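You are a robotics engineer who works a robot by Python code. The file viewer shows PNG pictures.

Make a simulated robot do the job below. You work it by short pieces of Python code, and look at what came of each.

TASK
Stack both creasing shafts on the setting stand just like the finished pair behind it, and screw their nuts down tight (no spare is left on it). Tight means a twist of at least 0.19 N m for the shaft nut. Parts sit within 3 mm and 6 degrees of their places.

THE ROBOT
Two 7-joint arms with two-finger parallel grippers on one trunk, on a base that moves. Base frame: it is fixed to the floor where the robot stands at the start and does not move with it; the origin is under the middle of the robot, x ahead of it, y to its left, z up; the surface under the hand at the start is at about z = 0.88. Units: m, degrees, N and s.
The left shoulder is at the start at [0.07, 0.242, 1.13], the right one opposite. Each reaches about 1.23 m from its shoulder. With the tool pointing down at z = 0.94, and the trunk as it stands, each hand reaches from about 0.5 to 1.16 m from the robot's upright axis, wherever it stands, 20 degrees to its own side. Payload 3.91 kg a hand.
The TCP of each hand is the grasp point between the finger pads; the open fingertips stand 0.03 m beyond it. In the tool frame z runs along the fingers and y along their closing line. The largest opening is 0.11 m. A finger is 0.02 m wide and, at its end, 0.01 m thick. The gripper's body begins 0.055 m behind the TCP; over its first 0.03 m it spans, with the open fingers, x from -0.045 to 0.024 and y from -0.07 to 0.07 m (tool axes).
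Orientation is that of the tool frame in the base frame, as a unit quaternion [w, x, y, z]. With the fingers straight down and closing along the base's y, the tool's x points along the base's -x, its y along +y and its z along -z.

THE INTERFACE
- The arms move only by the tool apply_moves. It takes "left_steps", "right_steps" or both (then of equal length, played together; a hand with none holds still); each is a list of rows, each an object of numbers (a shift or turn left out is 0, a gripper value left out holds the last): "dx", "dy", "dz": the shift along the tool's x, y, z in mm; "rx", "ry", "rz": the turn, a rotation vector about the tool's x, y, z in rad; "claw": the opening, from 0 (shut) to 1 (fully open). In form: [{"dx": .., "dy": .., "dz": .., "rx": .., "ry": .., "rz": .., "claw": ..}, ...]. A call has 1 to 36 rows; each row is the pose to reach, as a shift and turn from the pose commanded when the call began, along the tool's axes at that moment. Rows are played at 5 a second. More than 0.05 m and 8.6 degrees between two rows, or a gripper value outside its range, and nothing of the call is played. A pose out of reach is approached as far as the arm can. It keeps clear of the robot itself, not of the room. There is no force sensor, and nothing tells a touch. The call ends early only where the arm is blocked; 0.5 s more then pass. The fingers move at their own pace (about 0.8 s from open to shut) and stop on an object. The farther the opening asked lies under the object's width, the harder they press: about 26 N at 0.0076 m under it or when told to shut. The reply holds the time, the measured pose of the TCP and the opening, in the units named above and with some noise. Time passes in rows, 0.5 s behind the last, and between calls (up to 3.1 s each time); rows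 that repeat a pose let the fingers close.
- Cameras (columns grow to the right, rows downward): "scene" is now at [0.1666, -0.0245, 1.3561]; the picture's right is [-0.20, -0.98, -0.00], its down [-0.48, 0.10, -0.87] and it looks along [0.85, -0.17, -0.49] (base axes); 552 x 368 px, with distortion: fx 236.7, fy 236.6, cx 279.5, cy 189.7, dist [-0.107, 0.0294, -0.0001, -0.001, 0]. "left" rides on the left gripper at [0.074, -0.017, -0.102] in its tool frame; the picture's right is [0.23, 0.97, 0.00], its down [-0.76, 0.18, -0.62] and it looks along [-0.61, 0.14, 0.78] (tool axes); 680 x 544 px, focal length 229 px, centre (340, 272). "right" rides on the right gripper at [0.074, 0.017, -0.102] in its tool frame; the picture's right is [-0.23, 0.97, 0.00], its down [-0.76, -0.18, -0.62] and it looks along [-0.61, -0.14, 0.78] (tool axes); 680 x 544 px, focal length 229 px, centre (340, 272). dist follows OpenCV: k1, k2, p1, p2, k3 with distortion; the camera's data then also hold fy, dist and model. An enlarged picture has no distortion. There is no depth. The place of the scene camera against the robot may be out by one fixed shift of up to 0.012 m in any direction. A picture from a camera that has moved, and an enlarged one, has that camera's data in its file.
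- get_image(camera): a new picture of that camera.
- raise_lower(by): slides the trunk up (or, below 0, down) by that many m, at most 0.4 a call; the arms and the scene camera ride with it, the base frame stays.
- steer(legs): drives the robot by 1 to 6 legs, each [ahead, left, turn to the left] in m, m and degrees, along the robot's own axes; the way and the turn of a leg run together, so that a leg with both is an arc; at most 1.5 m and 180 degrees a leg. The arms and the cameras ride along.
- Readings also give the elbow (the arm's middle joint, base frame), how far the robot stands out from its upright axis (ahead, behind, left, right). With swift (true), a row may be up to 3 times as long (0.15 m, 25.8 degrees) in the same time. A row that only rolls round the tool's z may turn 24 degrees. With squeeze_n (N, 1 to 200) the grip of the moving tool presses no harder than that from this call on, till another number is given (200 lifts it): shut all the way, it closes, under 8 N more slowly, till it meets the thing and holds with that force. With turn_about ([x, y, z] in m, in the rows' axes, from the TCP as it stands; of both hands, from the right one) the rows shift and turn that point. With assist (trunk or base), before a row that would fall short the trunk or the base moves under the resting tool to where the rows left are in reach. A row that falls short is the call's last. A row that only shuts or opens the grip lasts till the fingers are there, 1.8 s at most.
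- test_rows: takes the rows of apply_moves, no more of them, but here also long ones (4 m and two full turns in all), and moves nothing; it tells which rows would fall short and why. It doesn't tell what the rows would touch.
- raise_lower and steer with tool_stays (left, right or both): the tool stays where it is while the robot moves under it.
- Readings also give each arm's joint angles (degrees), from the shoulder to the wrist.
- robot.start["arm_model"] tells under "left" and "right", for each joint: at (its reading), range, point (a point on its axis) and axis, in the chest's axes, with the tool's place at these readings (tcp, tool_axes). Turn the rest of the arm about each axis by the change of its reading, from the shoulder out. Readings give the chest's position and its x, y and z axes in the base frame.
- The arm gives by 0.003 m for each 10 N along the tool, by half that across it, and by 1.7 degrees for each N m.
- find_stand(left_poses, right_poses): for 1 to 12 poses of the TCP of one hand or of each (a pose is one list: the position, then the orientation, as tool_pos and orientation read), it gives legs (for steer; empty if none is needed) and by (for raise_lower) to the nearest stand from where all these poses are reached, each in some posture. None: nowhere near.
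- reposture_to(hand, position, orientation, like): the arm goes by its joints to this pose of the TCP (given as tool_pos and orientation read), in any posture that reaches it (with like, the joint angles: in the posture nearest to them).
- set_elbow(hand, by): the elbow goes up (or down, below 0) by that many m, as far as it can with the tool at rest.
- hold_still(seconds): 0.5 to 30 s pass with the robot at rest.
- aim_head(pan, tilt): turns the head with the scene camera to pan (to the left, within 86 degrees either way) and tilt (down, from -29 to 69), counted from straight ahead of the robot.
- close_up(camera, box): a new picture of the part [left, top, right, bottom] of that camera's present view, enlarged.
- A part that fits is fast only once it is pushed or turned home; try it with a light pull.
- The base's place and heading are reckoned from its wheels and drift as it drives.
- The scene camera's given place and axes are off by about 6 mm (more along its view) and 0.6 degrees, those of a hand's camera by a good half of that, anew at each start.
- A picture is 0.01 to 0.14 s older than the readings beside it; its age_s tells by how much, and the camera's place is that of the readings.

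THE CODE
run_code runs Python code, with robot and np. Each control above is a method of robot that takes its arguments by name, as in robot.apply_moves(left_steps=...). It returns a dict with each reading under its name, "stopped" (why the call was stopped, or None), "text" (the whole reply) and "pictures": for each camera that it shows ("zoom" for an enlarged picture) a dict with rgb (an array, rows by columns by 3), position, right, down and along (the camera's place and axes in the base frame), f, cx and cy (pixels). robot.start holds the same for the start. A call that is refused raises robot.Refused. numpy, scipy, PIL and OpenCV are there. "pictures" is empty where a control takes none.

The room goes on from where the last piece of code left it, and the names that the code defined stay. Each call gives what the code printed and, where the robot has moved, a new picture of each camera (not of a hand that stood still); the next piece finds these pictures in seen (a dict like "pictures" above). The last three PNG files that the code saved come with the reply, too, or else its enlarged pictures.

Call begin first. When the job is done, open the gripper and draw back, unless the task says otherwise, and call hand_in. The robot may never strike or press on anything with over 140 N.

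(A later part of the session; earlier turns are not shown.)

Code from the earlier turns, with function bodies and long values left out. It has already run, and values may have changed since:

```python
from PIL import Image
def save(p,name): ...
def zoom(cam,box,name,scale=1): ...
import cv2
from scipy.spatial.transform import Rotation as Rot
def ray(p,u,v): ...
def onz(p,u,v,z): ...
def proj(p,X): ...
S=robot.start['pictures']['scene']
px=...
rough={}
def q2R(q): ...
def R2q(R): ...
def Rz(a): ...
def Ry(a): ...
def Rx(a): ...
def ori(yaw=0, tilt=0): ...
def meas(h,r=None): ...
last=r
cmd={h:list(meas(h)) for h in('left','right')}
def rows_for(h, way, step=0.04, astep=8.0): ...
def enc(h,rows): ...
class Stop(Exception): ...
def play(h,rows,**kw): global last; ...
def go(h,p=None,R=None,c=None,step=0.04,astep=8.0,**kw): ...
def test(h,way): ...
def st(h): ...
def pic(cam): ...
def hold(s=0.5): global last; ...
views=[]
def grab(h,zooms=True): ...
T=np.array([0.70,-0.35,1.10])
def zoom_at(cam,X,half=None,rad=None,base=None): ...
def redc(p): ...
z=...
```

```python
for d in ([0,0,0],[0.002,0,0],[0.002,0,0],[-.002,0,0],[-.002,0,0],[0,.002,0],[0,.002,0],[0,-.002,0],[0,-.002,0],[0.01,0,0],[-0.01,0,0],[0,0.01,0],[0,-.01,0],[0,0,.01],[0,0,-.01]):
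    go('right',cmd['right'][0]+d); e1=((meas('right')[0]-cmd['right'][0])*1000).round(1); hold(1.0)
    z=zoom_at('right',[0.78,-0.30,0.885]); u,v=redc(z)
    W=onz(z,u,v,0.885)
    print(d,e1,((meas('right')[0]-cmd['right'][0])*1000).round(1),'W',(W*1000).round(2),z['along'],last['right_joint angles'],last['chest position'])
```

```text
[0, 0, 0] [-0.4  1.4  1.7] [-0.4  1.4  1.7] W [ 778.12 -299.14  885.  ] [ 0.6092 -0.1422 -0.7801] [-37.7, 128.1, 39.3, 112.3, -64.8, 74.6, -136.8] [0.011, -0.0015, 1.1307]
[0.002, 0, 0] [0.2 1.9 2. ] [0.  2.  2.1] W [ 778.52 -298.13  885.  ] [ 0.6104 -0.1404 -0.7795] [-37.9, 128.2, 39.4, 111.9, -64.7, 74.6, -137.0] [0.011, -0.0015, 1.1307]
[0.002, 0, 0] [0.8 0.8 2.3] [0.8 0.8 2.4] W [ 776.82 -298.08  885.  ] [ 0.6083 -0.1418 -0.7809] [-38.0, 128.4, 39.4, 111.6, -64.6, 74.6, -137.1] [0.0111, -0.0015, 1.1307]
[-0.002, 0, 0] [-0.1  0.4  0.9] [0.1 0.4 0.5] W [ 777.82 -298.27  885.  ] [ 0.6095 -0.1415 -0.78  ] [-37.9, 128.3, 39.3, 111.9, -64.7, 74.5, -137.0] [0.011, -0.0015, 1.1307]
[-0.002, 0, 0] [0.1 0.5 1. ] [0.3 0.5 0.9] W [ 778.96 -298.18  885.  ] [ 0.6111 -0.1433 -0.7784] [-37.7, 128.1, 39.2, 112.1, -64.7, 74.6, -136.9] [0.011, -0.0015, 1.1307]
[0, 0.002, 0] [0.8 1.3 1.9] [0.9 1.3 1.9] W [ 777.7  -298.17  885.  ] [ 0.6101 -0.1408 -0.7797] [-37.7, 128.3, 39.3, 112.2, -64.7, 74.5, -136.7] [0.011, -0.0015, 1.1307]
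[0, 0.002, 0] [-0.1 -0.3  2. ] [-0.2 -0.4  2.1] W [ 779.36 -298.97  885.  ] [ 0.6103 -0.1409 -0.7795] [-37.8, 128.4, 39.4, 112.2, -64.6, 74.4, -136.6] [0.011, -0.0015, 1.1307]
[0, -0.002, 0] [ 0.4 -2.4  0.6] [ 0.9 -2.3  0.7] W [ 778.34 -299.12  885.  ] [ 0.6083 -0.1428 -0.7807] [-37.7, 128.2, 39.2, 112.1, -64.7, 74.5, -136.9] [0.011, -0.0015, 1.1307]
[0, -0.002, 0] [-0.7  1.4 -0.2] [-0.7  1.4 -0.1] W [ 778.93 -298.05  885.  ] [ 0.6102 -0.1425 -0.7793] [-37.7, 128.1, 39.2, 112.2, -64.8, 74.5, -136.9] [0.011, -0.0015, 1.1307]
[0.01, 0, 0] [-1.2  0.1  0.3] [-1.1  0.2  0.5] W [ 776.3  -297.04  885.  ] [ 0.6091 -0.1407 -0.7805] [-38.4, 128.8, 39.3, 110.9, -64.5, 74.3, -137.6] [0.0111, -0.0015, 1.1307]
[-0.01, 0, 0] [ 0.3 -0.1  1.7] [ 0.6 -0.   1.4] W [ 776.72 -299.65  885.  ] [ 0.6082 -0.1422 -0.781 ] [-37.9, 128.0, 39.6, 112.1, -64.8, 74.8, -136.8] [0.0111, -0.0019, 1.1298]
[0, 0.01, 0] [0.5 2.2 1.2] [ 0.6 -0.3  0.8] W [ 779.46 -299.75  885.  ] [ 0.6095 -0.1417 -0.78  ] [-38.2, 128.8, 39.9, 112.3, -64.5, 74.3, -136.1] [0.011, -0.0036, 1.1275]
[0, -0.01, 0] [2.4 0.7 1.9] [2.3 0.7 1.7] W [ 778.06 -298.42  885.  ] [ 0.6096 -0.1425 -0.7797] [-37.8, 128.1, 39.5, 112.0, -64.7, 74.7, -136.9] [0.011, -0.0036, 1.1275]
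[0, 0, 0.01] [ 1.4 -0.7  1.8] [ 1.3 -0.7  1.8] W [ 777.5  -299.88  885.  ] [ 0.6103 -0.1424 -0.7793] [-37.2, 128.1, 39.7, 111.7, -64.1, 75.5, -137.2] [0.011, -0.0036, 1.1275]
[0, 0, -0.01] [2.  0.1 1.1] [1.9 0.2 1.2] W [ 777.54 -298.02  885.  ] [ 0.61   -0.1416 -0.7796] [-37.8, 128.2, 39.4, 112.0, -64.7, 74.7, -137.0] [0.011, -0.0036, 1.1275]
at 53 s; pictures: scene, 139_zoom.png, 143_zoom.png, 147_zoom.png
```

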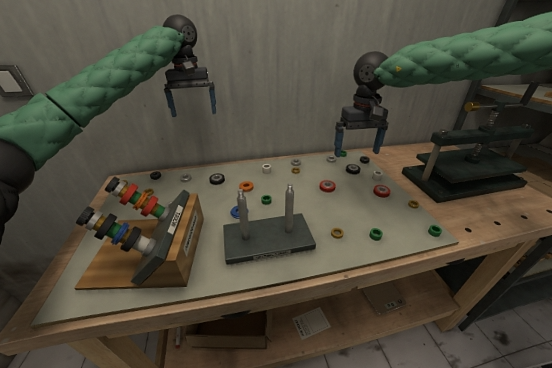

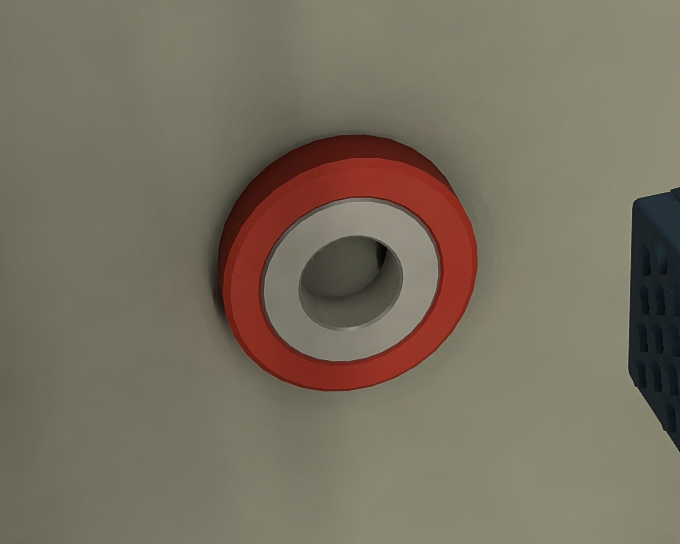

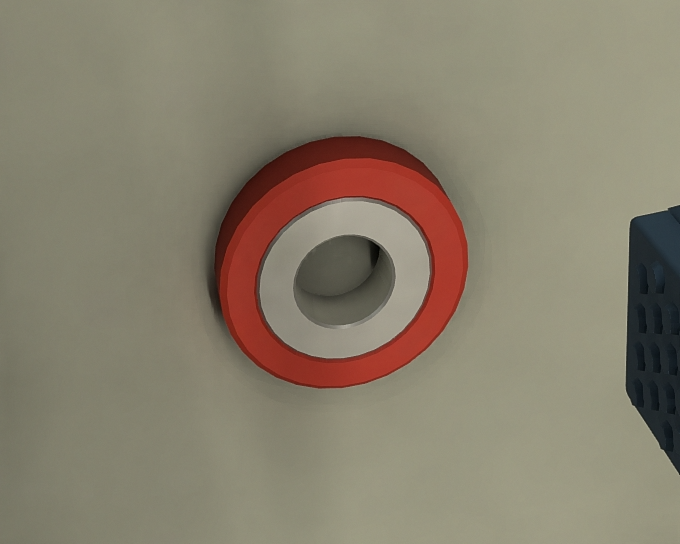

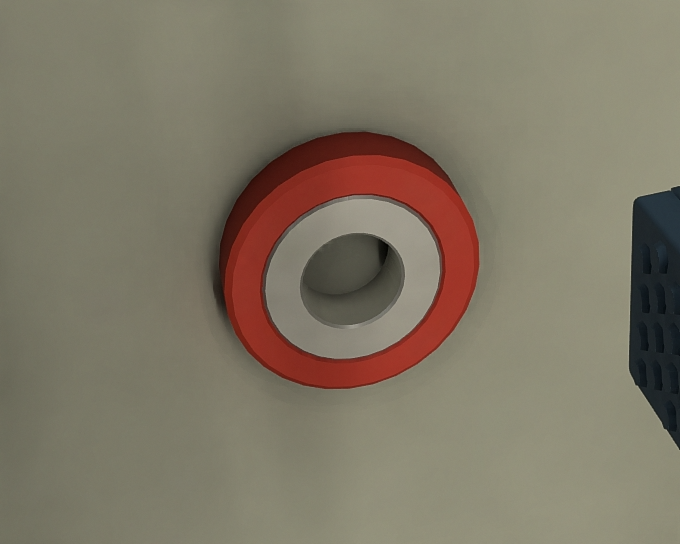

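```python
# camera mount from pictures & readings
def mount(h,ps):
    Ts=[];Rs=[]
    for p in ps:
        tp,tR=p['tcp']; Rc=np.stack([p['right'],p['down'],p['along']],1)
        Ts.append(tR.T@(p['position']-tp)); Rs.append(tR.T@Rc)
    return np.mean(Ts,0),Rot.from_matrix(np.array(Rs)).mean().as_matrix(),np.std(Ts,0)
ps=[]
def repose(z,tp,tR,M):
    z2=dict(z); z2['position']=tp+tR@M[0]; Rc=tR@M[1]; z2['right'],z2['down'],z2['along']=Rc.T; return z2
M={'right':mount('right',views)}; print(M)
for d in ([0,0,0],[0.001,0,0],[0.001,0,0],[-.001,0,0],[-.001,0,0],[0,.001,0],[0,.001,0],[0,-.001,0],[0,-.001,0],[0.01,0,0],[-0.01,0,0],[0,0.01,0],[0,-.01,0],[0,0,.01],[0,0,-.01],[0,0,-.01],[0,0,.01]):
    go('right',cmd['right'][0]+d); hold(0.5)
    z=zoom_at('right',[0.78,-0.30,0.885]); u,v=redc(z)
    z['tcp']=meas('right'); ps.append(z)
    W=onz(z,u,v,0.885); W2=onz(repose(z,*cmd['right'],M['right']),u,v,0.885)
    print(d,((meas('right')[0]-cmd['right'][0])*1000).round(1),'W',(W*1000).round(2),'Wcmd',(W2*1000).round(2),last['chest position'])
M['right']=mount('right',views+ps); print(M)
Image.new('RGB',(8,8)).save('a.png')
```

```text
{'right': (array([ 0.0741,  0.0175, -0.1018]), array([[-0.2271, -0.7618, -0.6067],
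       [ 0.9739, -0.1779, -0.1412],
       [-0.0004, -0.6229,  0.7823]]), array([0.0009, 0.0002, 0.0003]))}
[0, 0, 0] [1.9 0.2 1.2] W [ 777.62 -297.99  885.  ] Wcmd [ 774.98 -298.81  885.  ] [0.011, -0.0036, 1.1275]
[0.001, 0, 0] [ 1.3 -0.7  0.4] W [ 777.37 -298.64  885.  ] Wcmd [ 775.95 -298.85  885.  ] [0.011, -0.0036, 1.1275]
[0.001, 0, 0] [0.4 0.3 1.5] W [ 777.68 -298.8   885.  ] Wcmd [ 775.79 -298.21  885.  ] [0.0111, -0.0035, 1.1275]
[-0.001, 0, 0] [-0.2 -0.5 -0.7] W [ 778.56 -296.81  885.  ] Wcmd [ 775.79 -297.98  885.  ] [0.011, -0.0036, 1.1275]
[-0.001, 0, 0] [1.5 0.6 1.9] W [ 778.59 -296.85  885.  ] Wcmd [ 775.21 -298.35  885.  ] [0.011, -0.0036, 1.1275]
[0, 0.001, 0] [ 0.3 -0.7  0.4] W [ 778.16 -298.15  885.  ] Wcmd [ 776.66 -298.08  885.  ] [0.011, -0.0036, 1.1275]
[0, 0.001, 0] [0.4 1.5 1.5] W [ 777.94 -298.37  885.  ] Wcmd [ 776.87 -298.52  885.  ] [0.011, -0.0036, 1.1275]
[0, -0.001, 0] [-0.2 -0.7  1.2] W [ 778.56 -298.77  885.  ] Wcmd [ 776.41 -298.73  885.  ] [0.011, -0.0036, 1.1275]
[0, -0.001, 0] [ 0.  -0.4  1.3] W [ 777.87 -297.68  885.  ] Wcmd [ 777.02 -299.08  885.  ] [0.011, -0.0036, 1.1275]
[0.01, 0, 0] [ 0.6 -0.7  0.3] W [ 776.18 -299.96  885.  ] Wcmd [ 775.99 -298.97  885.  ] [0.0112, -0.0035, 1.1275]
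[-0.01, 0, 0] [ 0.3 -0.3  2.1] W [ 777.57 -297.68  885.  ] Wcmd [ 775.08 -298.92  885.  ] [0.0109, -0.0036, 1.1275]
[0, 0.01, 0] [-0.5 -0.4  1.2] W [ 776.93 -299.04  885.  ] Wcmd [ 777.35 -298.72  885.  ] [0.0113, -0.0019, 1.1281]
[0, -0.01, 0] [ 0.3 -0.7  1.2] W [ 777.33 -297.82  885.  ] Wcmd [ 776.7  -298.43  885.  ] [0.012, -0.0021, 1.1292]
[0, 0, 0.01] [-0.9 -1.7  0.6] W [ 778.91 -298.17  885.  ] Wcmd [ 776.88 -297.45  885.  ] [0.012, -0.0019, 1.1296]
[0, 0, -0.01] [ 0.8 -0.2 -0.6] W [ 776.81 -298.47  885.  ] Wcmd [ 777.92 -297.88  885.  ] [0.012, -0.002, 1.1296]
[0, 0, -0.01] [ 0.7 -0.1  0.8] W [ 777.26 -298.5   885.  ] Wcmd [ 776.05 -298.02  885.  ] [0.012, -0.002, 1.1296]
[0, 0, 0.01] [-1.2  0.3  0.8] W [ 777.29 -297.9   885.  ] Wcmd [ 777.48 -298.81  885.  ] [0.012, -0.002, 1.1296]
{'right': (array([ 0.074 ,  0.0179, -0.1013]), array([[-0.2268, -0.7622, -0.6063],
       [ 0.9739, -0.1773, -0.1414],
       [ 0.0003, -0.6226,  0.7825]]), array([0.0009, 0.0008, 0.0008]))}
at 71 s; pictures: scene, a.png
```

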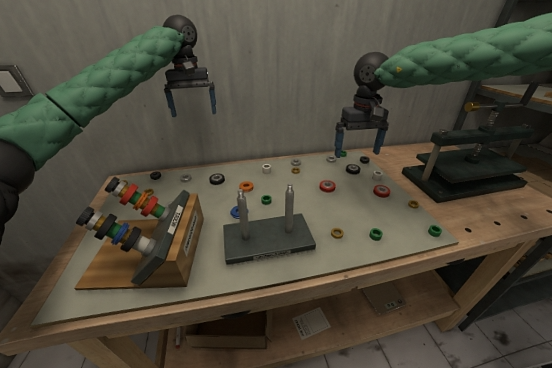

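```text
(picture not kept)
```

```python
from PIL import ImageDraw
def sheet(ims,name,cols=4,size=(340,272),labels=None):
    rows=(len(ims)+cols-1)//cols; S_=Image.new('RGB',(cols*size[0],rows*size[1]))
    for i,a in enumerate(ims):
        im=Image.fromarray(a if isinstance(a,np.ndarray) else a['rgb']).resize(size,Image.LANCZOS)
        if labels: ImageDraw.Draw(im).text((4,4),str(labels[i]),fill=(255,255,0))
        S_.paste(im,((i%cols)*size[0],(i//cols)*size[1]))
    S_.save(name)
def visible(p,X):
    u,v=proj(p,X)[0]
    return 40<u<640 and 35<v<285 and (np.array(X)-p['position'])@p['along']>0.05
obs={k:[] for k in rough}
def survey(h,P,R,names=None,maxd=0.42):
    go(h,P,R); hold(0.5); base=grab(h); got=[]
    for k in (names or rough):
        X=rough[k].copy(); X[2]=0.882
        if visible(base,X) and np.linalg.norm(X-base['position'])<maxd:
            z=zoom_at(h,X,rad=0.045,base=base); z['tcp']=meas(h); z['cmd']=[a.copy() for a in cmd[h]]; z['hand']=h; z['view']=len(views); obs[k].append(z); got.append((k,z))
    base['cmd']=[a.copy() for a in cmd[h]]; views.append(base)
    return got
views=[]
g=survey('right',[0.86,-0.42,1.08],ori(0,0))
g+=survey('right',[0.64,-0.42,1.08],ori(0,0))
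sheet([z for k,z in g],'a.png',labels=[k for k,z in g]); save(views[0],'b.png')
```

```text
at 76 s; pictures: scene, right, a.png, b.png
```

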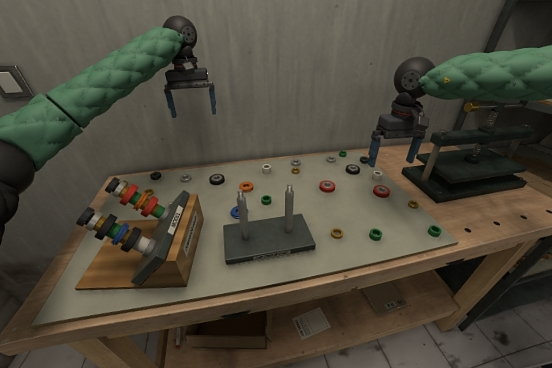

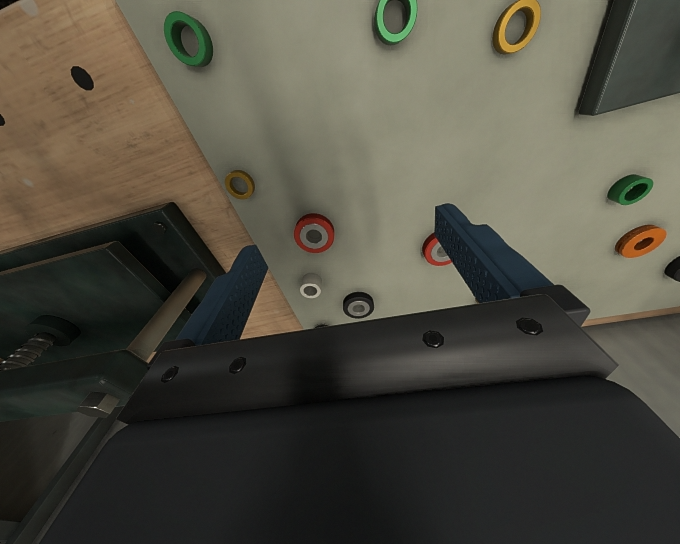

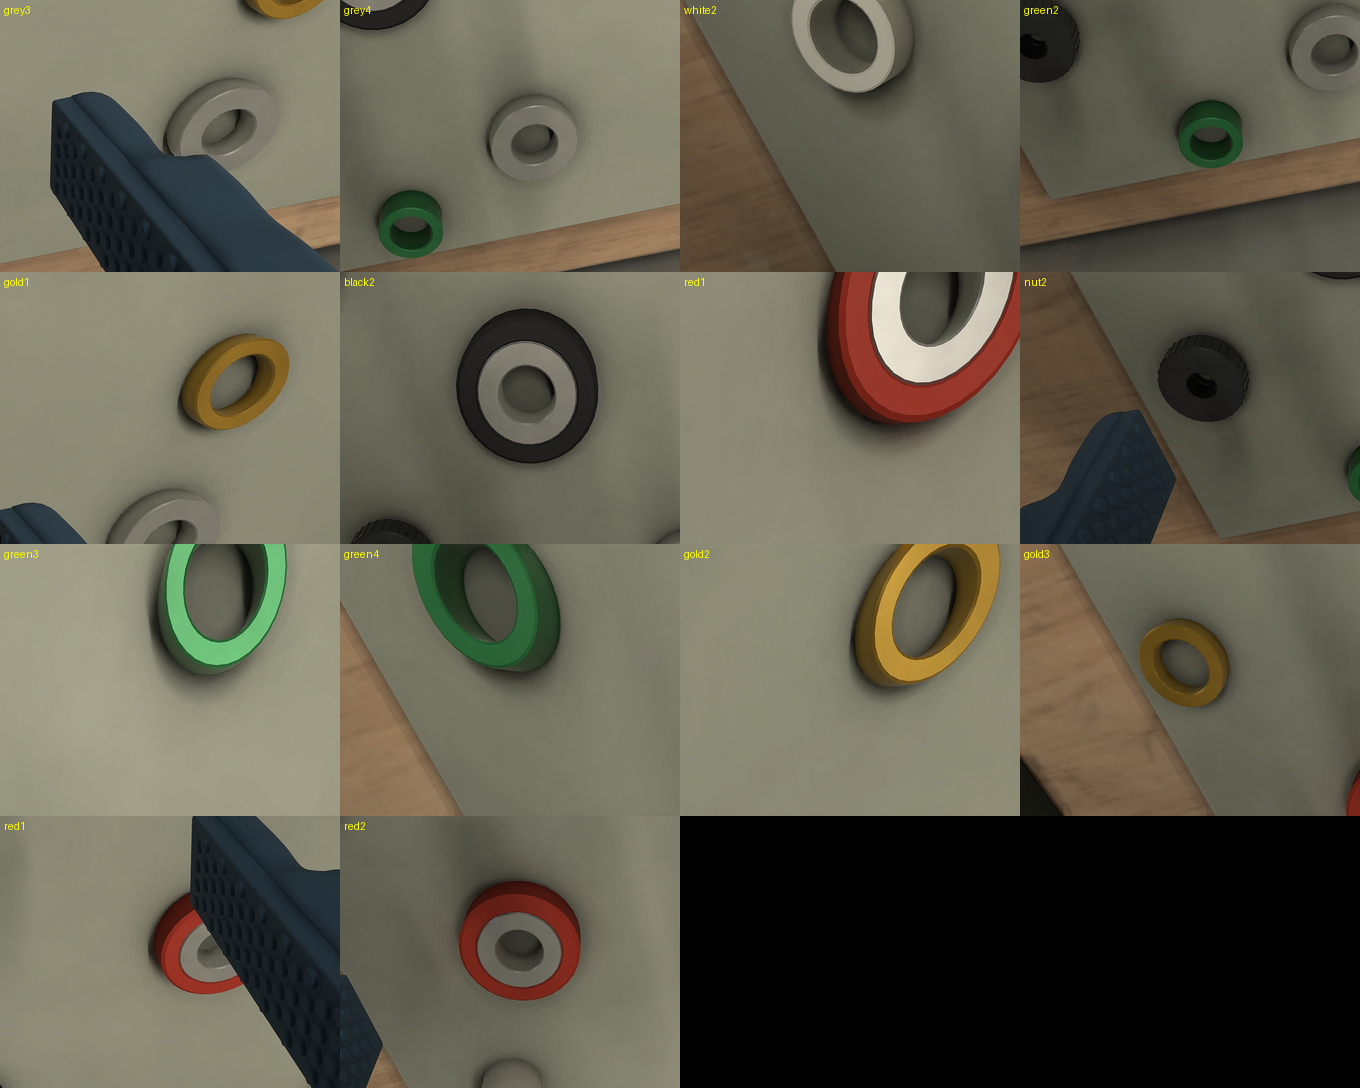

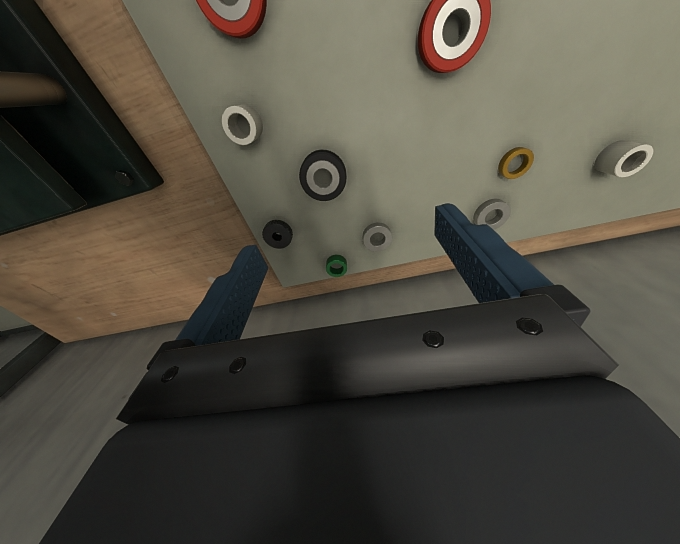

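```python
def ortho(p,c,half,z,n=400):
    xs=c[0]+np.linspace(half,-half,n); ys=c[1]+np.linspace(half,-half,n)
    X=np.stack(list(np.meshgrid(xs,ys,indexing='ij'))+[np.full((n,n),z)],-1).reshape(-1,3)
    uv=proj(p,X).astype(np.float32).reshape(n,n,2)
    return cv2.remap(p['rgb'],uv[...,0],uv[...,1],cv2.INTER_CUBIC)
def look(h,P,R):
    go(h,P,R); hold(0.5); b=grab(h); b['cmd']=[a.copy() for a in cmd[h]]; views.append(b); return b
for P,yw in (([0.56,-0.40,1.10],0),([0.72,-0.42,1.10],0),([0.78,-0.28,1.10],0),([0.86,-0.25,1.10],0),([0.74,-0.15,1.12],0)):
    look('right',P,ori(yw,0))
st('right')
ims=[ortho(v,[0.76,-0.3],0.35,0.885,700) for v in views[2:6]]
sheet(ims,'a.png',cols=2,size=(700,700))
```

```text
right pos [ 0.7376 -0.1505  1.1213] err mm [-2.4 -0.5  1.3] deg [ 0.   -0.23 -0.  ] gap 0.1099 J [-48.0, 143.8, 55.8, 105.9, -60.1, 76.1, -124.1] elb [0.4194, -0.5365, 1.4188] chest [0.0117, 0.0003, 1.1291] base [-0.0046, 0.0007, 0.2]
at 86 s; pictures: scene, right, a.png
```

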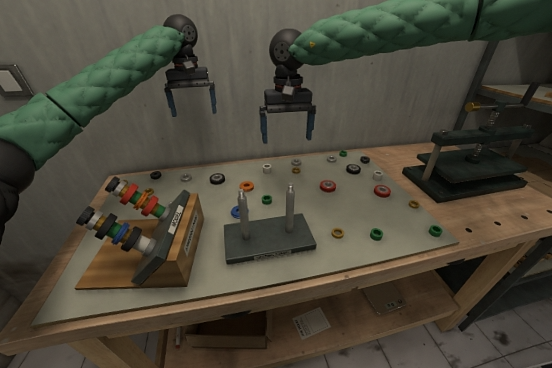

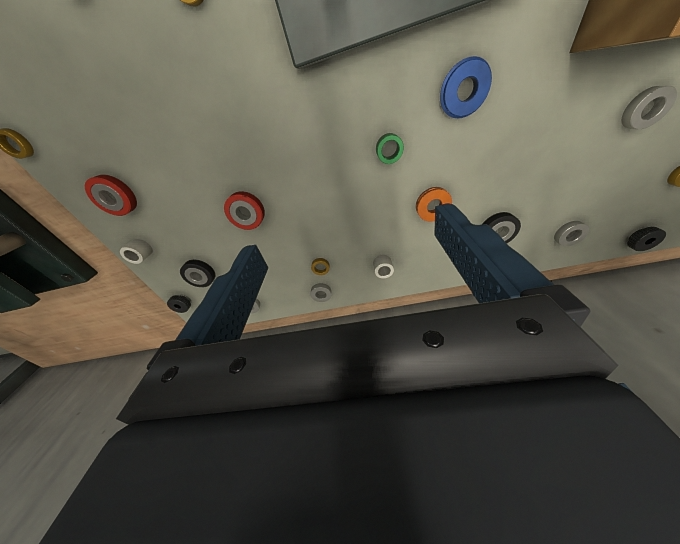

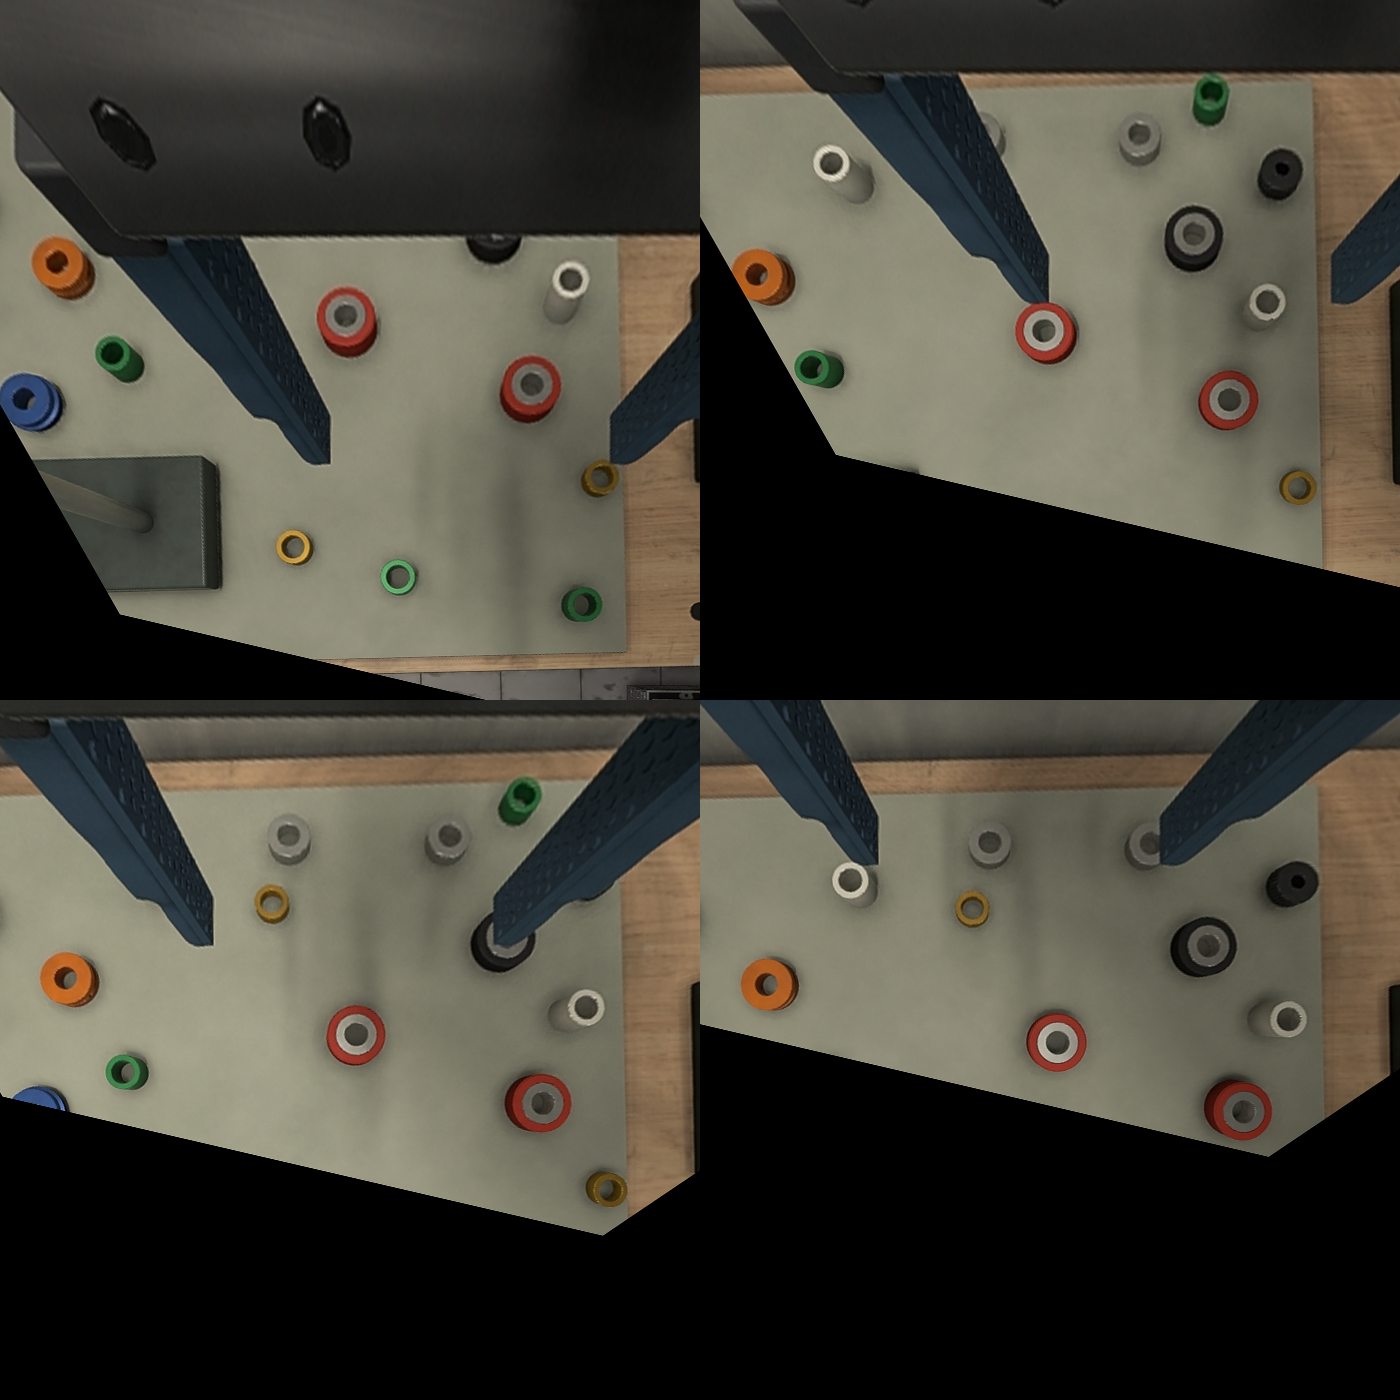

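```python
def tri(rs):
    A=np.zeros((3,3));b=np.zeros(3)
    for o,d in rs:
        Pm=np.eye(3)-np.outer(d,d); A+=Pm; b+=Pm@o
    X=np.linalg.solve(A,b)
    return X,[round(1000*np.linalg.norm(np.cross(X-o,d)),2) for o,d in rs]
def oray(v,u,w):
    X=np.array([0.76+0.35-w*0.7/699,-0.3+0.35-u*0.7/699,0.885]); d=X-v['position']; return v['position'],d/np.linalg.norm(d)
cl=dict(red1={2:(345,315),3:(344,330),4:(356,334),5:(357,342)},red2={2:(532,384),3:(529,400),4:(543,403),5:(544,411)},
 white2={2:(570,279),3:(567,301),4:(586,307),5:(588,319)},white1={3:(131,163),5:(150,180)},orange={2:(57,263),3:(60,275),4:(67,278),5:(67,284)},
 gold3={2:(601,477),3:(599,487),4:(609,490)},green1={2:(114,354),3:(113,368),4:(123,372)},black2={3:(494,234),5:(508,245)})
for k,d in cl.items():
    print(k,*tri([oray(views[i],*d[i]) for i in d]))
print('mat corner',tri([oray(views[3],611,82),oray(views[5],617,86)]))
```

```text
red1 [ 0.7693 -0.3026  0.9103] [np.float64(0.39), np.float64(0.55), np.float64(0.88), np.float64(1.16)]
red2 [ 0.7054 -0.4741  0.911 ] [np.float64(0.49), np.float64(1.26), np.float64(1.23), np.float64(0.62)]
white2 [ 0.7903 -0.5046  0.9217] [np.float64(0.25), np.float64(0.44), np.float64(1.03), np.float64(0.94)]
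white1 [ 0.9151 -0.1143  0.9182] [np.float64(0.53), np.float64(0.53)]
orange [ 0.8237 -0.0314  0.9042] [np.float64(0.98), np.float64(1.45), np.float64(0.72), np.float64(1.29)]
gold3 [ 0.6239 -0.5418  0.9037] [np.float64(0.23), np.float64(0.62), np.float64(0.73)]
green1 [ 0.7348 -0.0881  0.9089] [np.float64(0.33), np.float64(0.53), np.float64(0.38)]
black2 [ 0.8586 -0.4416  0.9089] [np.float64(0.1), np.float64(0.1)]
mat corner (array([ 1.0161, -0.557 ,  0.8951]), [np.float64(0.2), np.float64(0.2)])
at 86 s; pictures: none, as the robot has not moved
```

```python
ZM=0.895
Hh=dict(grey=.010,white=.024,green=.014,gold=.008,black=.014,red=.014,orange=.010,blue=.010,nut=.018)
def kind(k): return k.rstrip('0123456789')
# correct rough positions by affine fit to triangulated points
A=[];B=[]
for k,d in cl.items():
    X,_=tri([oray(views[i],*d[i]) for i in d]); A.append(list(onz(S,*px[k],ZM+Hh[kind(k)]*.7)[:2])+[1]); B.append(X[:2])
Af=np.linalg.lstsq(np.array(A),np.array(B),rcond=None)[0]; print(Af,(np.array(A)@Af-B)*1000)
P={}
for k in px:
    w=onz(S,*px[k],ZM+Hh[kind(k)]*.7)[:2]
    off=np.mean(np.array(B)-np.array(A)[:,:2],0)
    P[k]=np.r_[w+off,ZM+Hh[kind(k)]]; print(k,P[k])
def fingers_block(p,X):
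    u,v=proj(p,X)[0]
    return False
zs=[];lab=[]
look('right',[0.88,-0.18,1.05],ori(0,0))
for k in('white1','gold1','grey3','orange'):
    z=zoom_at('right',P[k],rad=.045); zs.append(ortho(z,P[k],.04,P[k][2],480)); lab.append(k)
look('right',[0.76,-0.10,1.10],ori(0,0))
for k in('blue','green1','red1','orange'):
    z=zoom_at('right',P[k],rad=.045); zs.append(ortho(z,P[k],.04,P[k][2],480)); lab.append(k)
sheet(zs,'a.png',cols=4,size=(400,400),labels=lab)
```

```text
[[ 1.0178 -0.0003]
 [-0.0055  1.0286]
 [-0.0138  0.013 ]] [[ 0.7031 -0.0686]
 [ 0.0455  2.336 ]
 [ 4.9748 -5.1387]
 [ 2.0305 -0.1392]
 [ 3.1507 -2.9484]
 [ 1.0876 -1.1888]
 [-4.3788  2.3397]
 [-7.6133  4.8079]]
grey1 [0.9121 0.1681 0.905 ]
grey2 [0.7599 0.1892 0.905 ]
grey3 [ 0.9477 -0.2391  0.905 ]
grey4 [ 0.9436 -0.3836  0.905 ]
white1 [ 0.9157 -0.1199  0.919 ]
white2 [ 0.794  -0.5042  0.919 ]
green1 [ 0.7325 -0.0921  0.909 ]
green2 [ 0.9785 -0.4515  0.909 ]
green3 [ 0.5318 -0.3482  0.909 ]
green4 [ 0.5084 -0.5181  0.909 ]
gold1 [ 0.8915 -0.2244  0.903 ]
gold2 [ 0.5619 -0.2507  0.903 ]
gold3 [ 0.6265 -0.5366  0.903 ]
gold4 [0.8435 0.2756 0.903 ]
gold5 [0.9298 0.389  0.903 ]
black1 [0.8864 0.058  0.909 ]
black2 [ 0.849  -0.4333  0.909 ]
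red1 [ 0.7702 -0.3029  0.909 ]
red2 [ 0.7059 -0.4673  0.909 ]
orange [ 0.8275 -0.0421  0.905 ]
blue [ 0.6934 -0.0026  0.905 ]
nut1 [0.9526 0.284  0.913 ]
nut2 [ 0.9146 -0.519   0.913 ]
at 91 s; pictures: scene, right, a.png
```

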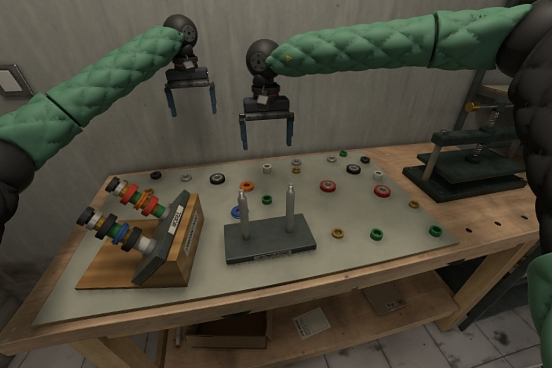

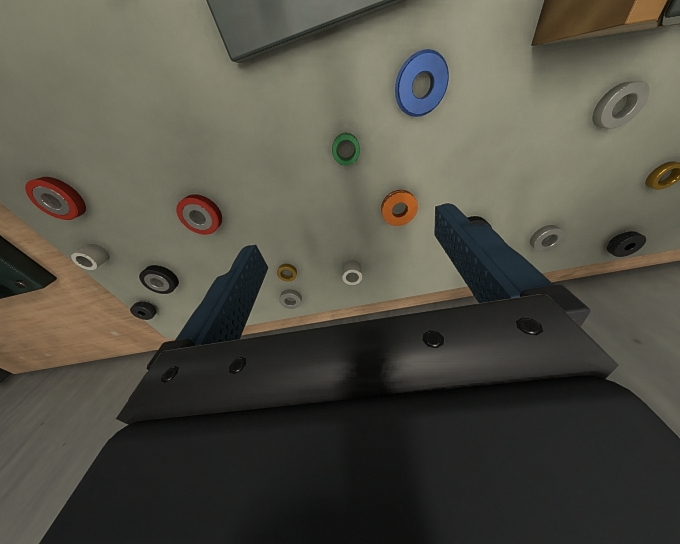

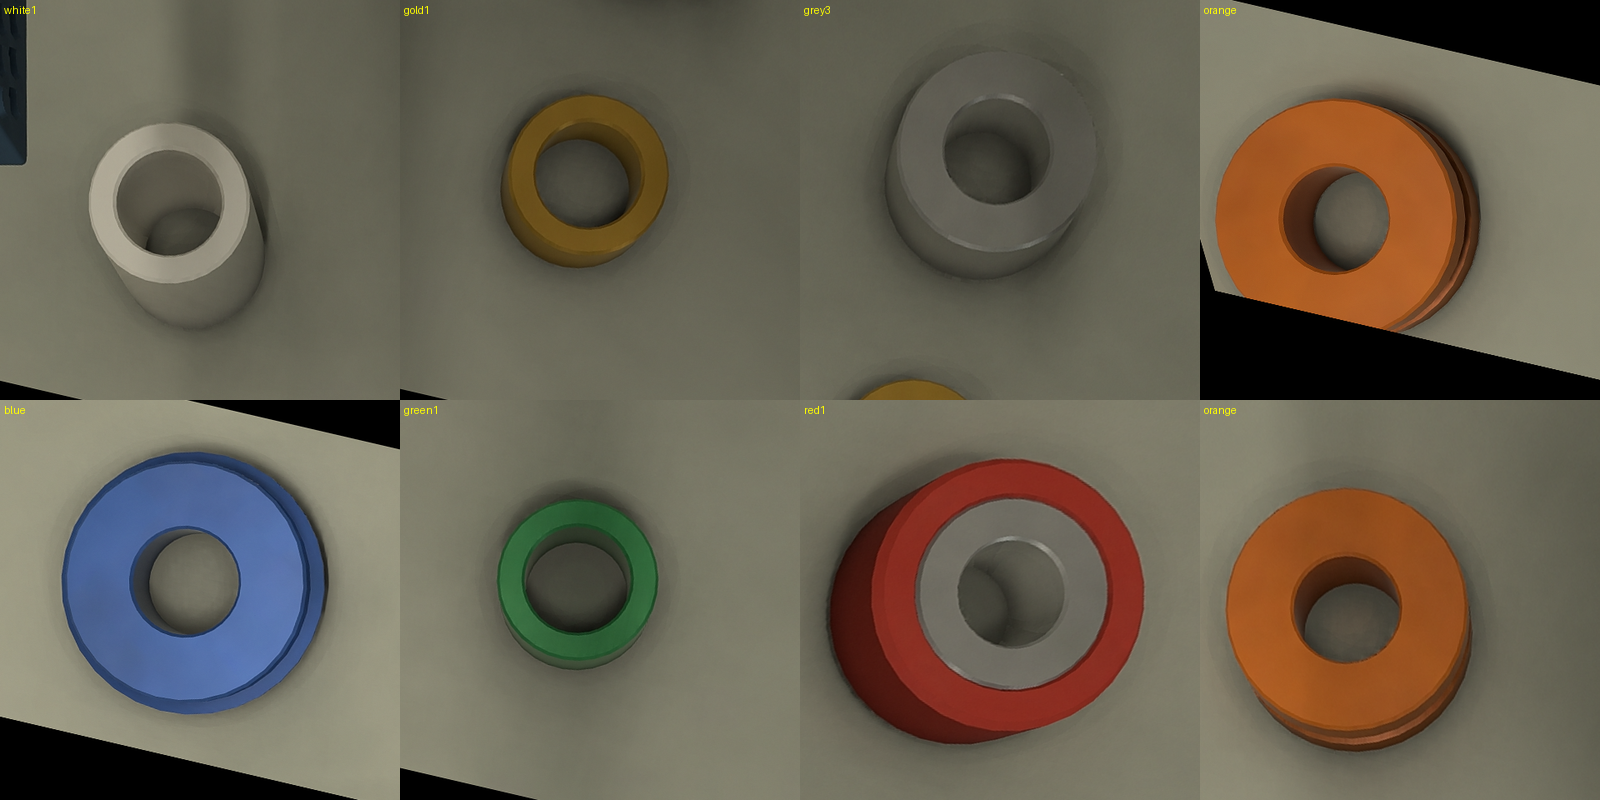

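```python
from scipy.optimize import least_squares
from scipy.ndimage import map_coordinates, gaussian_filter
RO=dict(grey=.020,white=.016,green=.016,gold=.016,black=.028,red=.028,orange=.024,blue=.024,nut=.020)
def prep(p,sig=1.0):
    a=np.sqrt(p['rgb'].astype(np.float32)+4)*16
    return np.stack([gaussian_filter(a[...,i],sig) for i in range(3)],-1)
def samp(I,uv):
    sh=uv.shape[:-1]; uv=uv.reshape(-1,1,2).astype(np.float32)
    out=[cv2.remap(I,uv[i:i+30000,:,0],uv[i:i+30000,:,1],cv2.INTER_LINEAR,borderMode=cv2.BORDER_REPLICATE) for i in range(0,len(uv),30000)]
    return np.concatenate(out).reshape(*sh,3)
def circ(c,r,th,Rr=None):
    L=np.stack([r*np.cos(th),r*np.sin(th),0*th],1)
    return c+(L if Rr is None else L@Rr.T)
def ring_model(k):
    kd=kind(k); ro=RO[kd]; H=Hh[kd]
    if kd in('red','black'): return [(.0190,0,'all'),(ro,-.0015,'far'),(.0105,-.0004,'near')]
    if kd=='nut': return [(ro,-.0005,'far'),(.0062,0,'all')]
    if kd=='blue': return [(ro-.0003,0,'all'),(.011,0,'all')]
    return [(ro-.0002,-.0002,'all'),(.0109,-.0002,'all')]
def model_pts(p,c,model,n=48,Rr=None):
    R_=np.eye(3) if Rr is None else Rr
    v=R_.T@(p['position']-c); a0=np.arctan2(v[1],v[0]); out=[]
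    for m in model:
        r,dz,mode=m[:3]
        if mode=='all': th=np.linspace(0,2*np.pi,n,endpoint=False)
        elif mode=='near': th=a0+np.linspace(-1.35,1.35,n//2)
        elif mode=='far': th=a0+np.pi+np.linspace(-1.35,1.35,n//2)
        else: th=np.radians(np.concatenate([np.linspace(a,b,max(3,int(n*(b-a)/360))) for a,b in mode]))
        out.append(np.stack([np.full_like(th,r),np.full_like(th,dz),th],1))
    return np.concatenate(out)
def pts3(c,mp,Rr=None,dr=0):
    L=np.stack([(mp[:,0]+dr)*np.cos(mp[:,2]),(mp[:,0]+dr)*np.sin(mp[:,2]),mp[:,1]],1)
    return c+(L if Rr is None else L@Rr.T)
def uvn(p,c,mp,Rr=None):
    uv=proj(p,pts3(c,mp,Rr)); m2=mp.copy(); m2[:,2]+=1e-3
    t=proj(p,pts3(c,m2,Rr))-uv; t/=np.linalg.norm(t,axis=1)[:,None]
    return uv,np.stack([t[:,1],-t[:,0]],1)
def coarse(p,I,c,model,rng=.012,stp=.0006,Rr=None):
    mp=model_pts(p,c,model,40,Rr); uv,n=uvn(p,c,mp,Rr)
    g=np.arange(-rng,rng+1e-9,stp); D=np.array([(a,b,0) for a in g for b in g])
    if Rr is not None: D=D@Rr.T
    X=(pts3(c,mp,Rr)[None]+D[:,None]); U=proj(p,X.reshape(-1,3)).reshape(len(D),-1,2)
    s=max(1.0,stp*p['f']/np.linalg.norm(c-p['position'])*.7)
    G=np.linalg.norm(samp(I,U+n*s)-samp(I,U-n*s),axis=-1)
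    sc=np.sqrt(np.minimum(G,40)).mean(1); i=sc.argmax()
    return c+D[i],sc[i]
def edges(p,I,c,mp,w,Rr=None,thr=1.0):
    uv,n=uvn(p,c,mp,Rr); t=np.arange(-w-1,w+1.01,.5)
    Pf=samp(I,uv[:,None]+n[:,None]*t[None,:,None]); G=np.linalg.norm(Pf[:,2:]-Pf[:,:-2],axis=-1); t=t[1:-1]
    Gw=G*np.exp(-.5*(t/(w*.9))**2); j=Gw[:,1:-1].argmax(1)+1; i=np.arange(len(j))
    a,b,c_=G[i,j-1],G[i,j],G[i,j+1]; ok=(b>=a)&(b>=c_)&(b>thr)
    off=t[j]+np.where(ok,.25*(a-c_)/np.minimum(a-2*b+c_,-1e-6),0)
    H_,W_=I.shape[:2]; ok&=(uv[:,0]>3)&(uv[:,0]<W_-4)&(uv[:,1]>3)&(uv[:,1]<H_-4)
    return uv+n*off[:,None],n,ok
def fit_ring(p,c,model,rng=.012,freez=False,Rr=None,n=72,draw=False):
    I=prep(p); c=np.array(c,float); ppm=p['f']/np.linalg.norm(c-p['position'])/1000; sc=0
    R_=np.eye(3) if Rr is None else Rr
    if rng: c,sc=coarse(p,prep(p,max(1,ppm*.3)),c,model,rng,Rr=Rr)
    for w in (1.2,.8,.5):
        mp=model_pts(p,c,model,n,Rr); e,nn,ok=edges(p,I,c,mp,max(2,w*ppm),Rr)
        def f(x):
            cc=c+R_@np.array([x[0],x[1],x[2] if freez else 0])/1000
            return ((proj(p,pts3(cc,mp,Rr))-e)*nn).sum(1)[ok]/ppm
        s=least_squares(f,np.zeros(3 if freez else 2),loss='soft_l1',f_scale=.15); c=c+R_@np.array([s.x[0],s.x[1],s.x[2] if freez else 0])/1000
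    res=f(s.x*0); info=dict(sc=round(float(sc),2),ok=round(float(ok.mean()),2),med=round(float(np.median(np.abs(res))),3))
    if draw:
        im=p['rgb'].copy()
        for u,v in proj(p,pts3(c,mp,Rr)): cv2.circle(im,(int(round(u*8)),int(round(v*8))),10,(255,0,255),-1,cv2.LINE_AA,3)
        info['im']=im
    return c,info
b=look('right',[0.62,-0.13,1.12],ori(0,0))
sT={'L':np.array([0.578,-0.016,1.05]),'R':np.array([0.581,-0.130,1.05])}
print(proj(b,sT['L']),proj(b,sT['R']))
zs=[zoom('scene',[225,175,305,228],'a.png',2)]
```

```text
[[500.7435 119.7943]] [[327.2143 168.2865]]
at 93 s; pictures: scene, right, a.png
```

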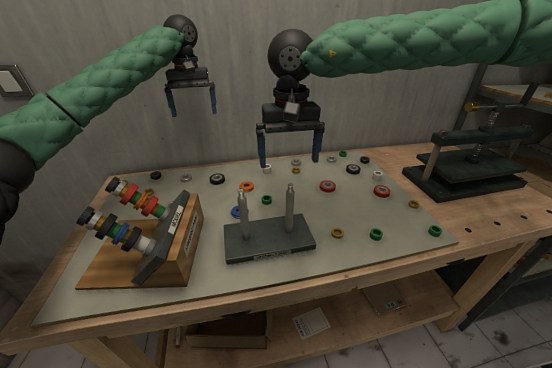

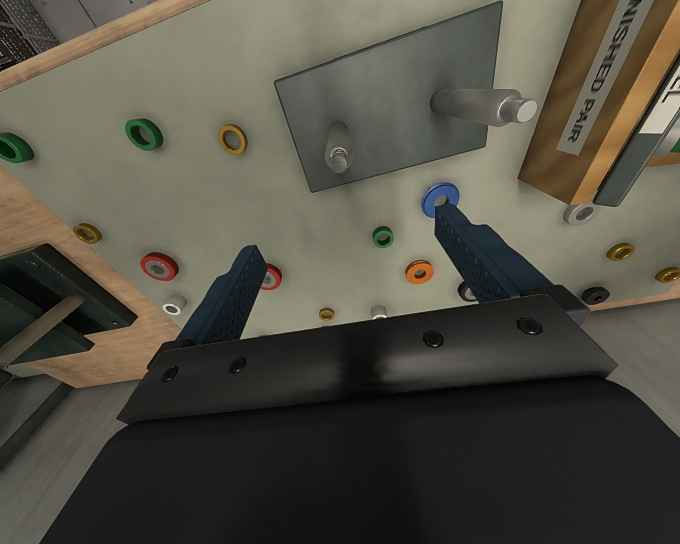

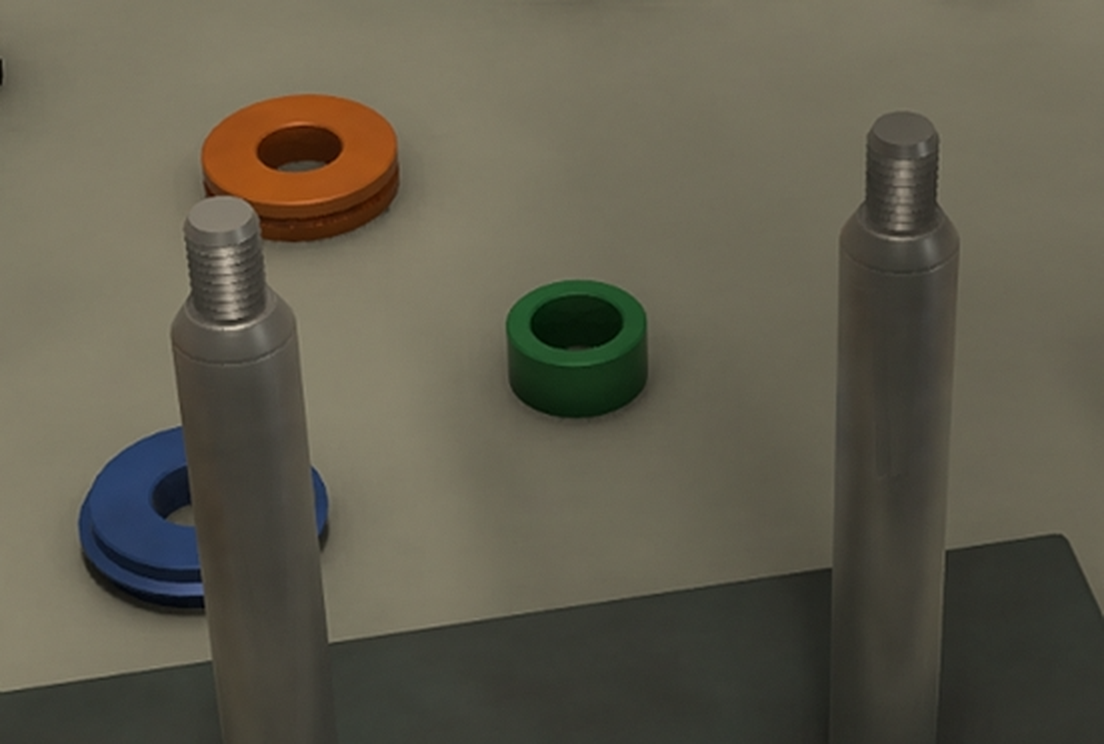

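```python
zsS=zs[0]
for n,(a,c) in dict(L=((526,111),(111,107)),R=((340,160),(451.5,64))).items():
    X,e=tri([ray(b,*a),ray(zsS,*c)]); print(n,X,e); sT[n]=X
shots=[]
for Pp in ([0.62,-0.13,1.12],[0.55,-0.08,1.125],[0.62,-0.03,1.125],[0.54,-0.15,1.125]):
    b=look('right',Pp,ori(0,0))
    for n in 'LR':
        z=zoom_at('right',sT[n],base=b); z['name']=n; z['view']=len(views)-1; shots.append(z)
sheet(shots,'a.png',cols=4,size=(400,320))
```

```text
L [ 0.5706 -0.0173  1.064 ] [np.float64(6.13), np.float64(6.13)]
R [ 0.5747 -0.1239  1.0585] [np.float64(4.5), np.float64(4.5)]
at 99 s; pictures: scene, right, a.png
```

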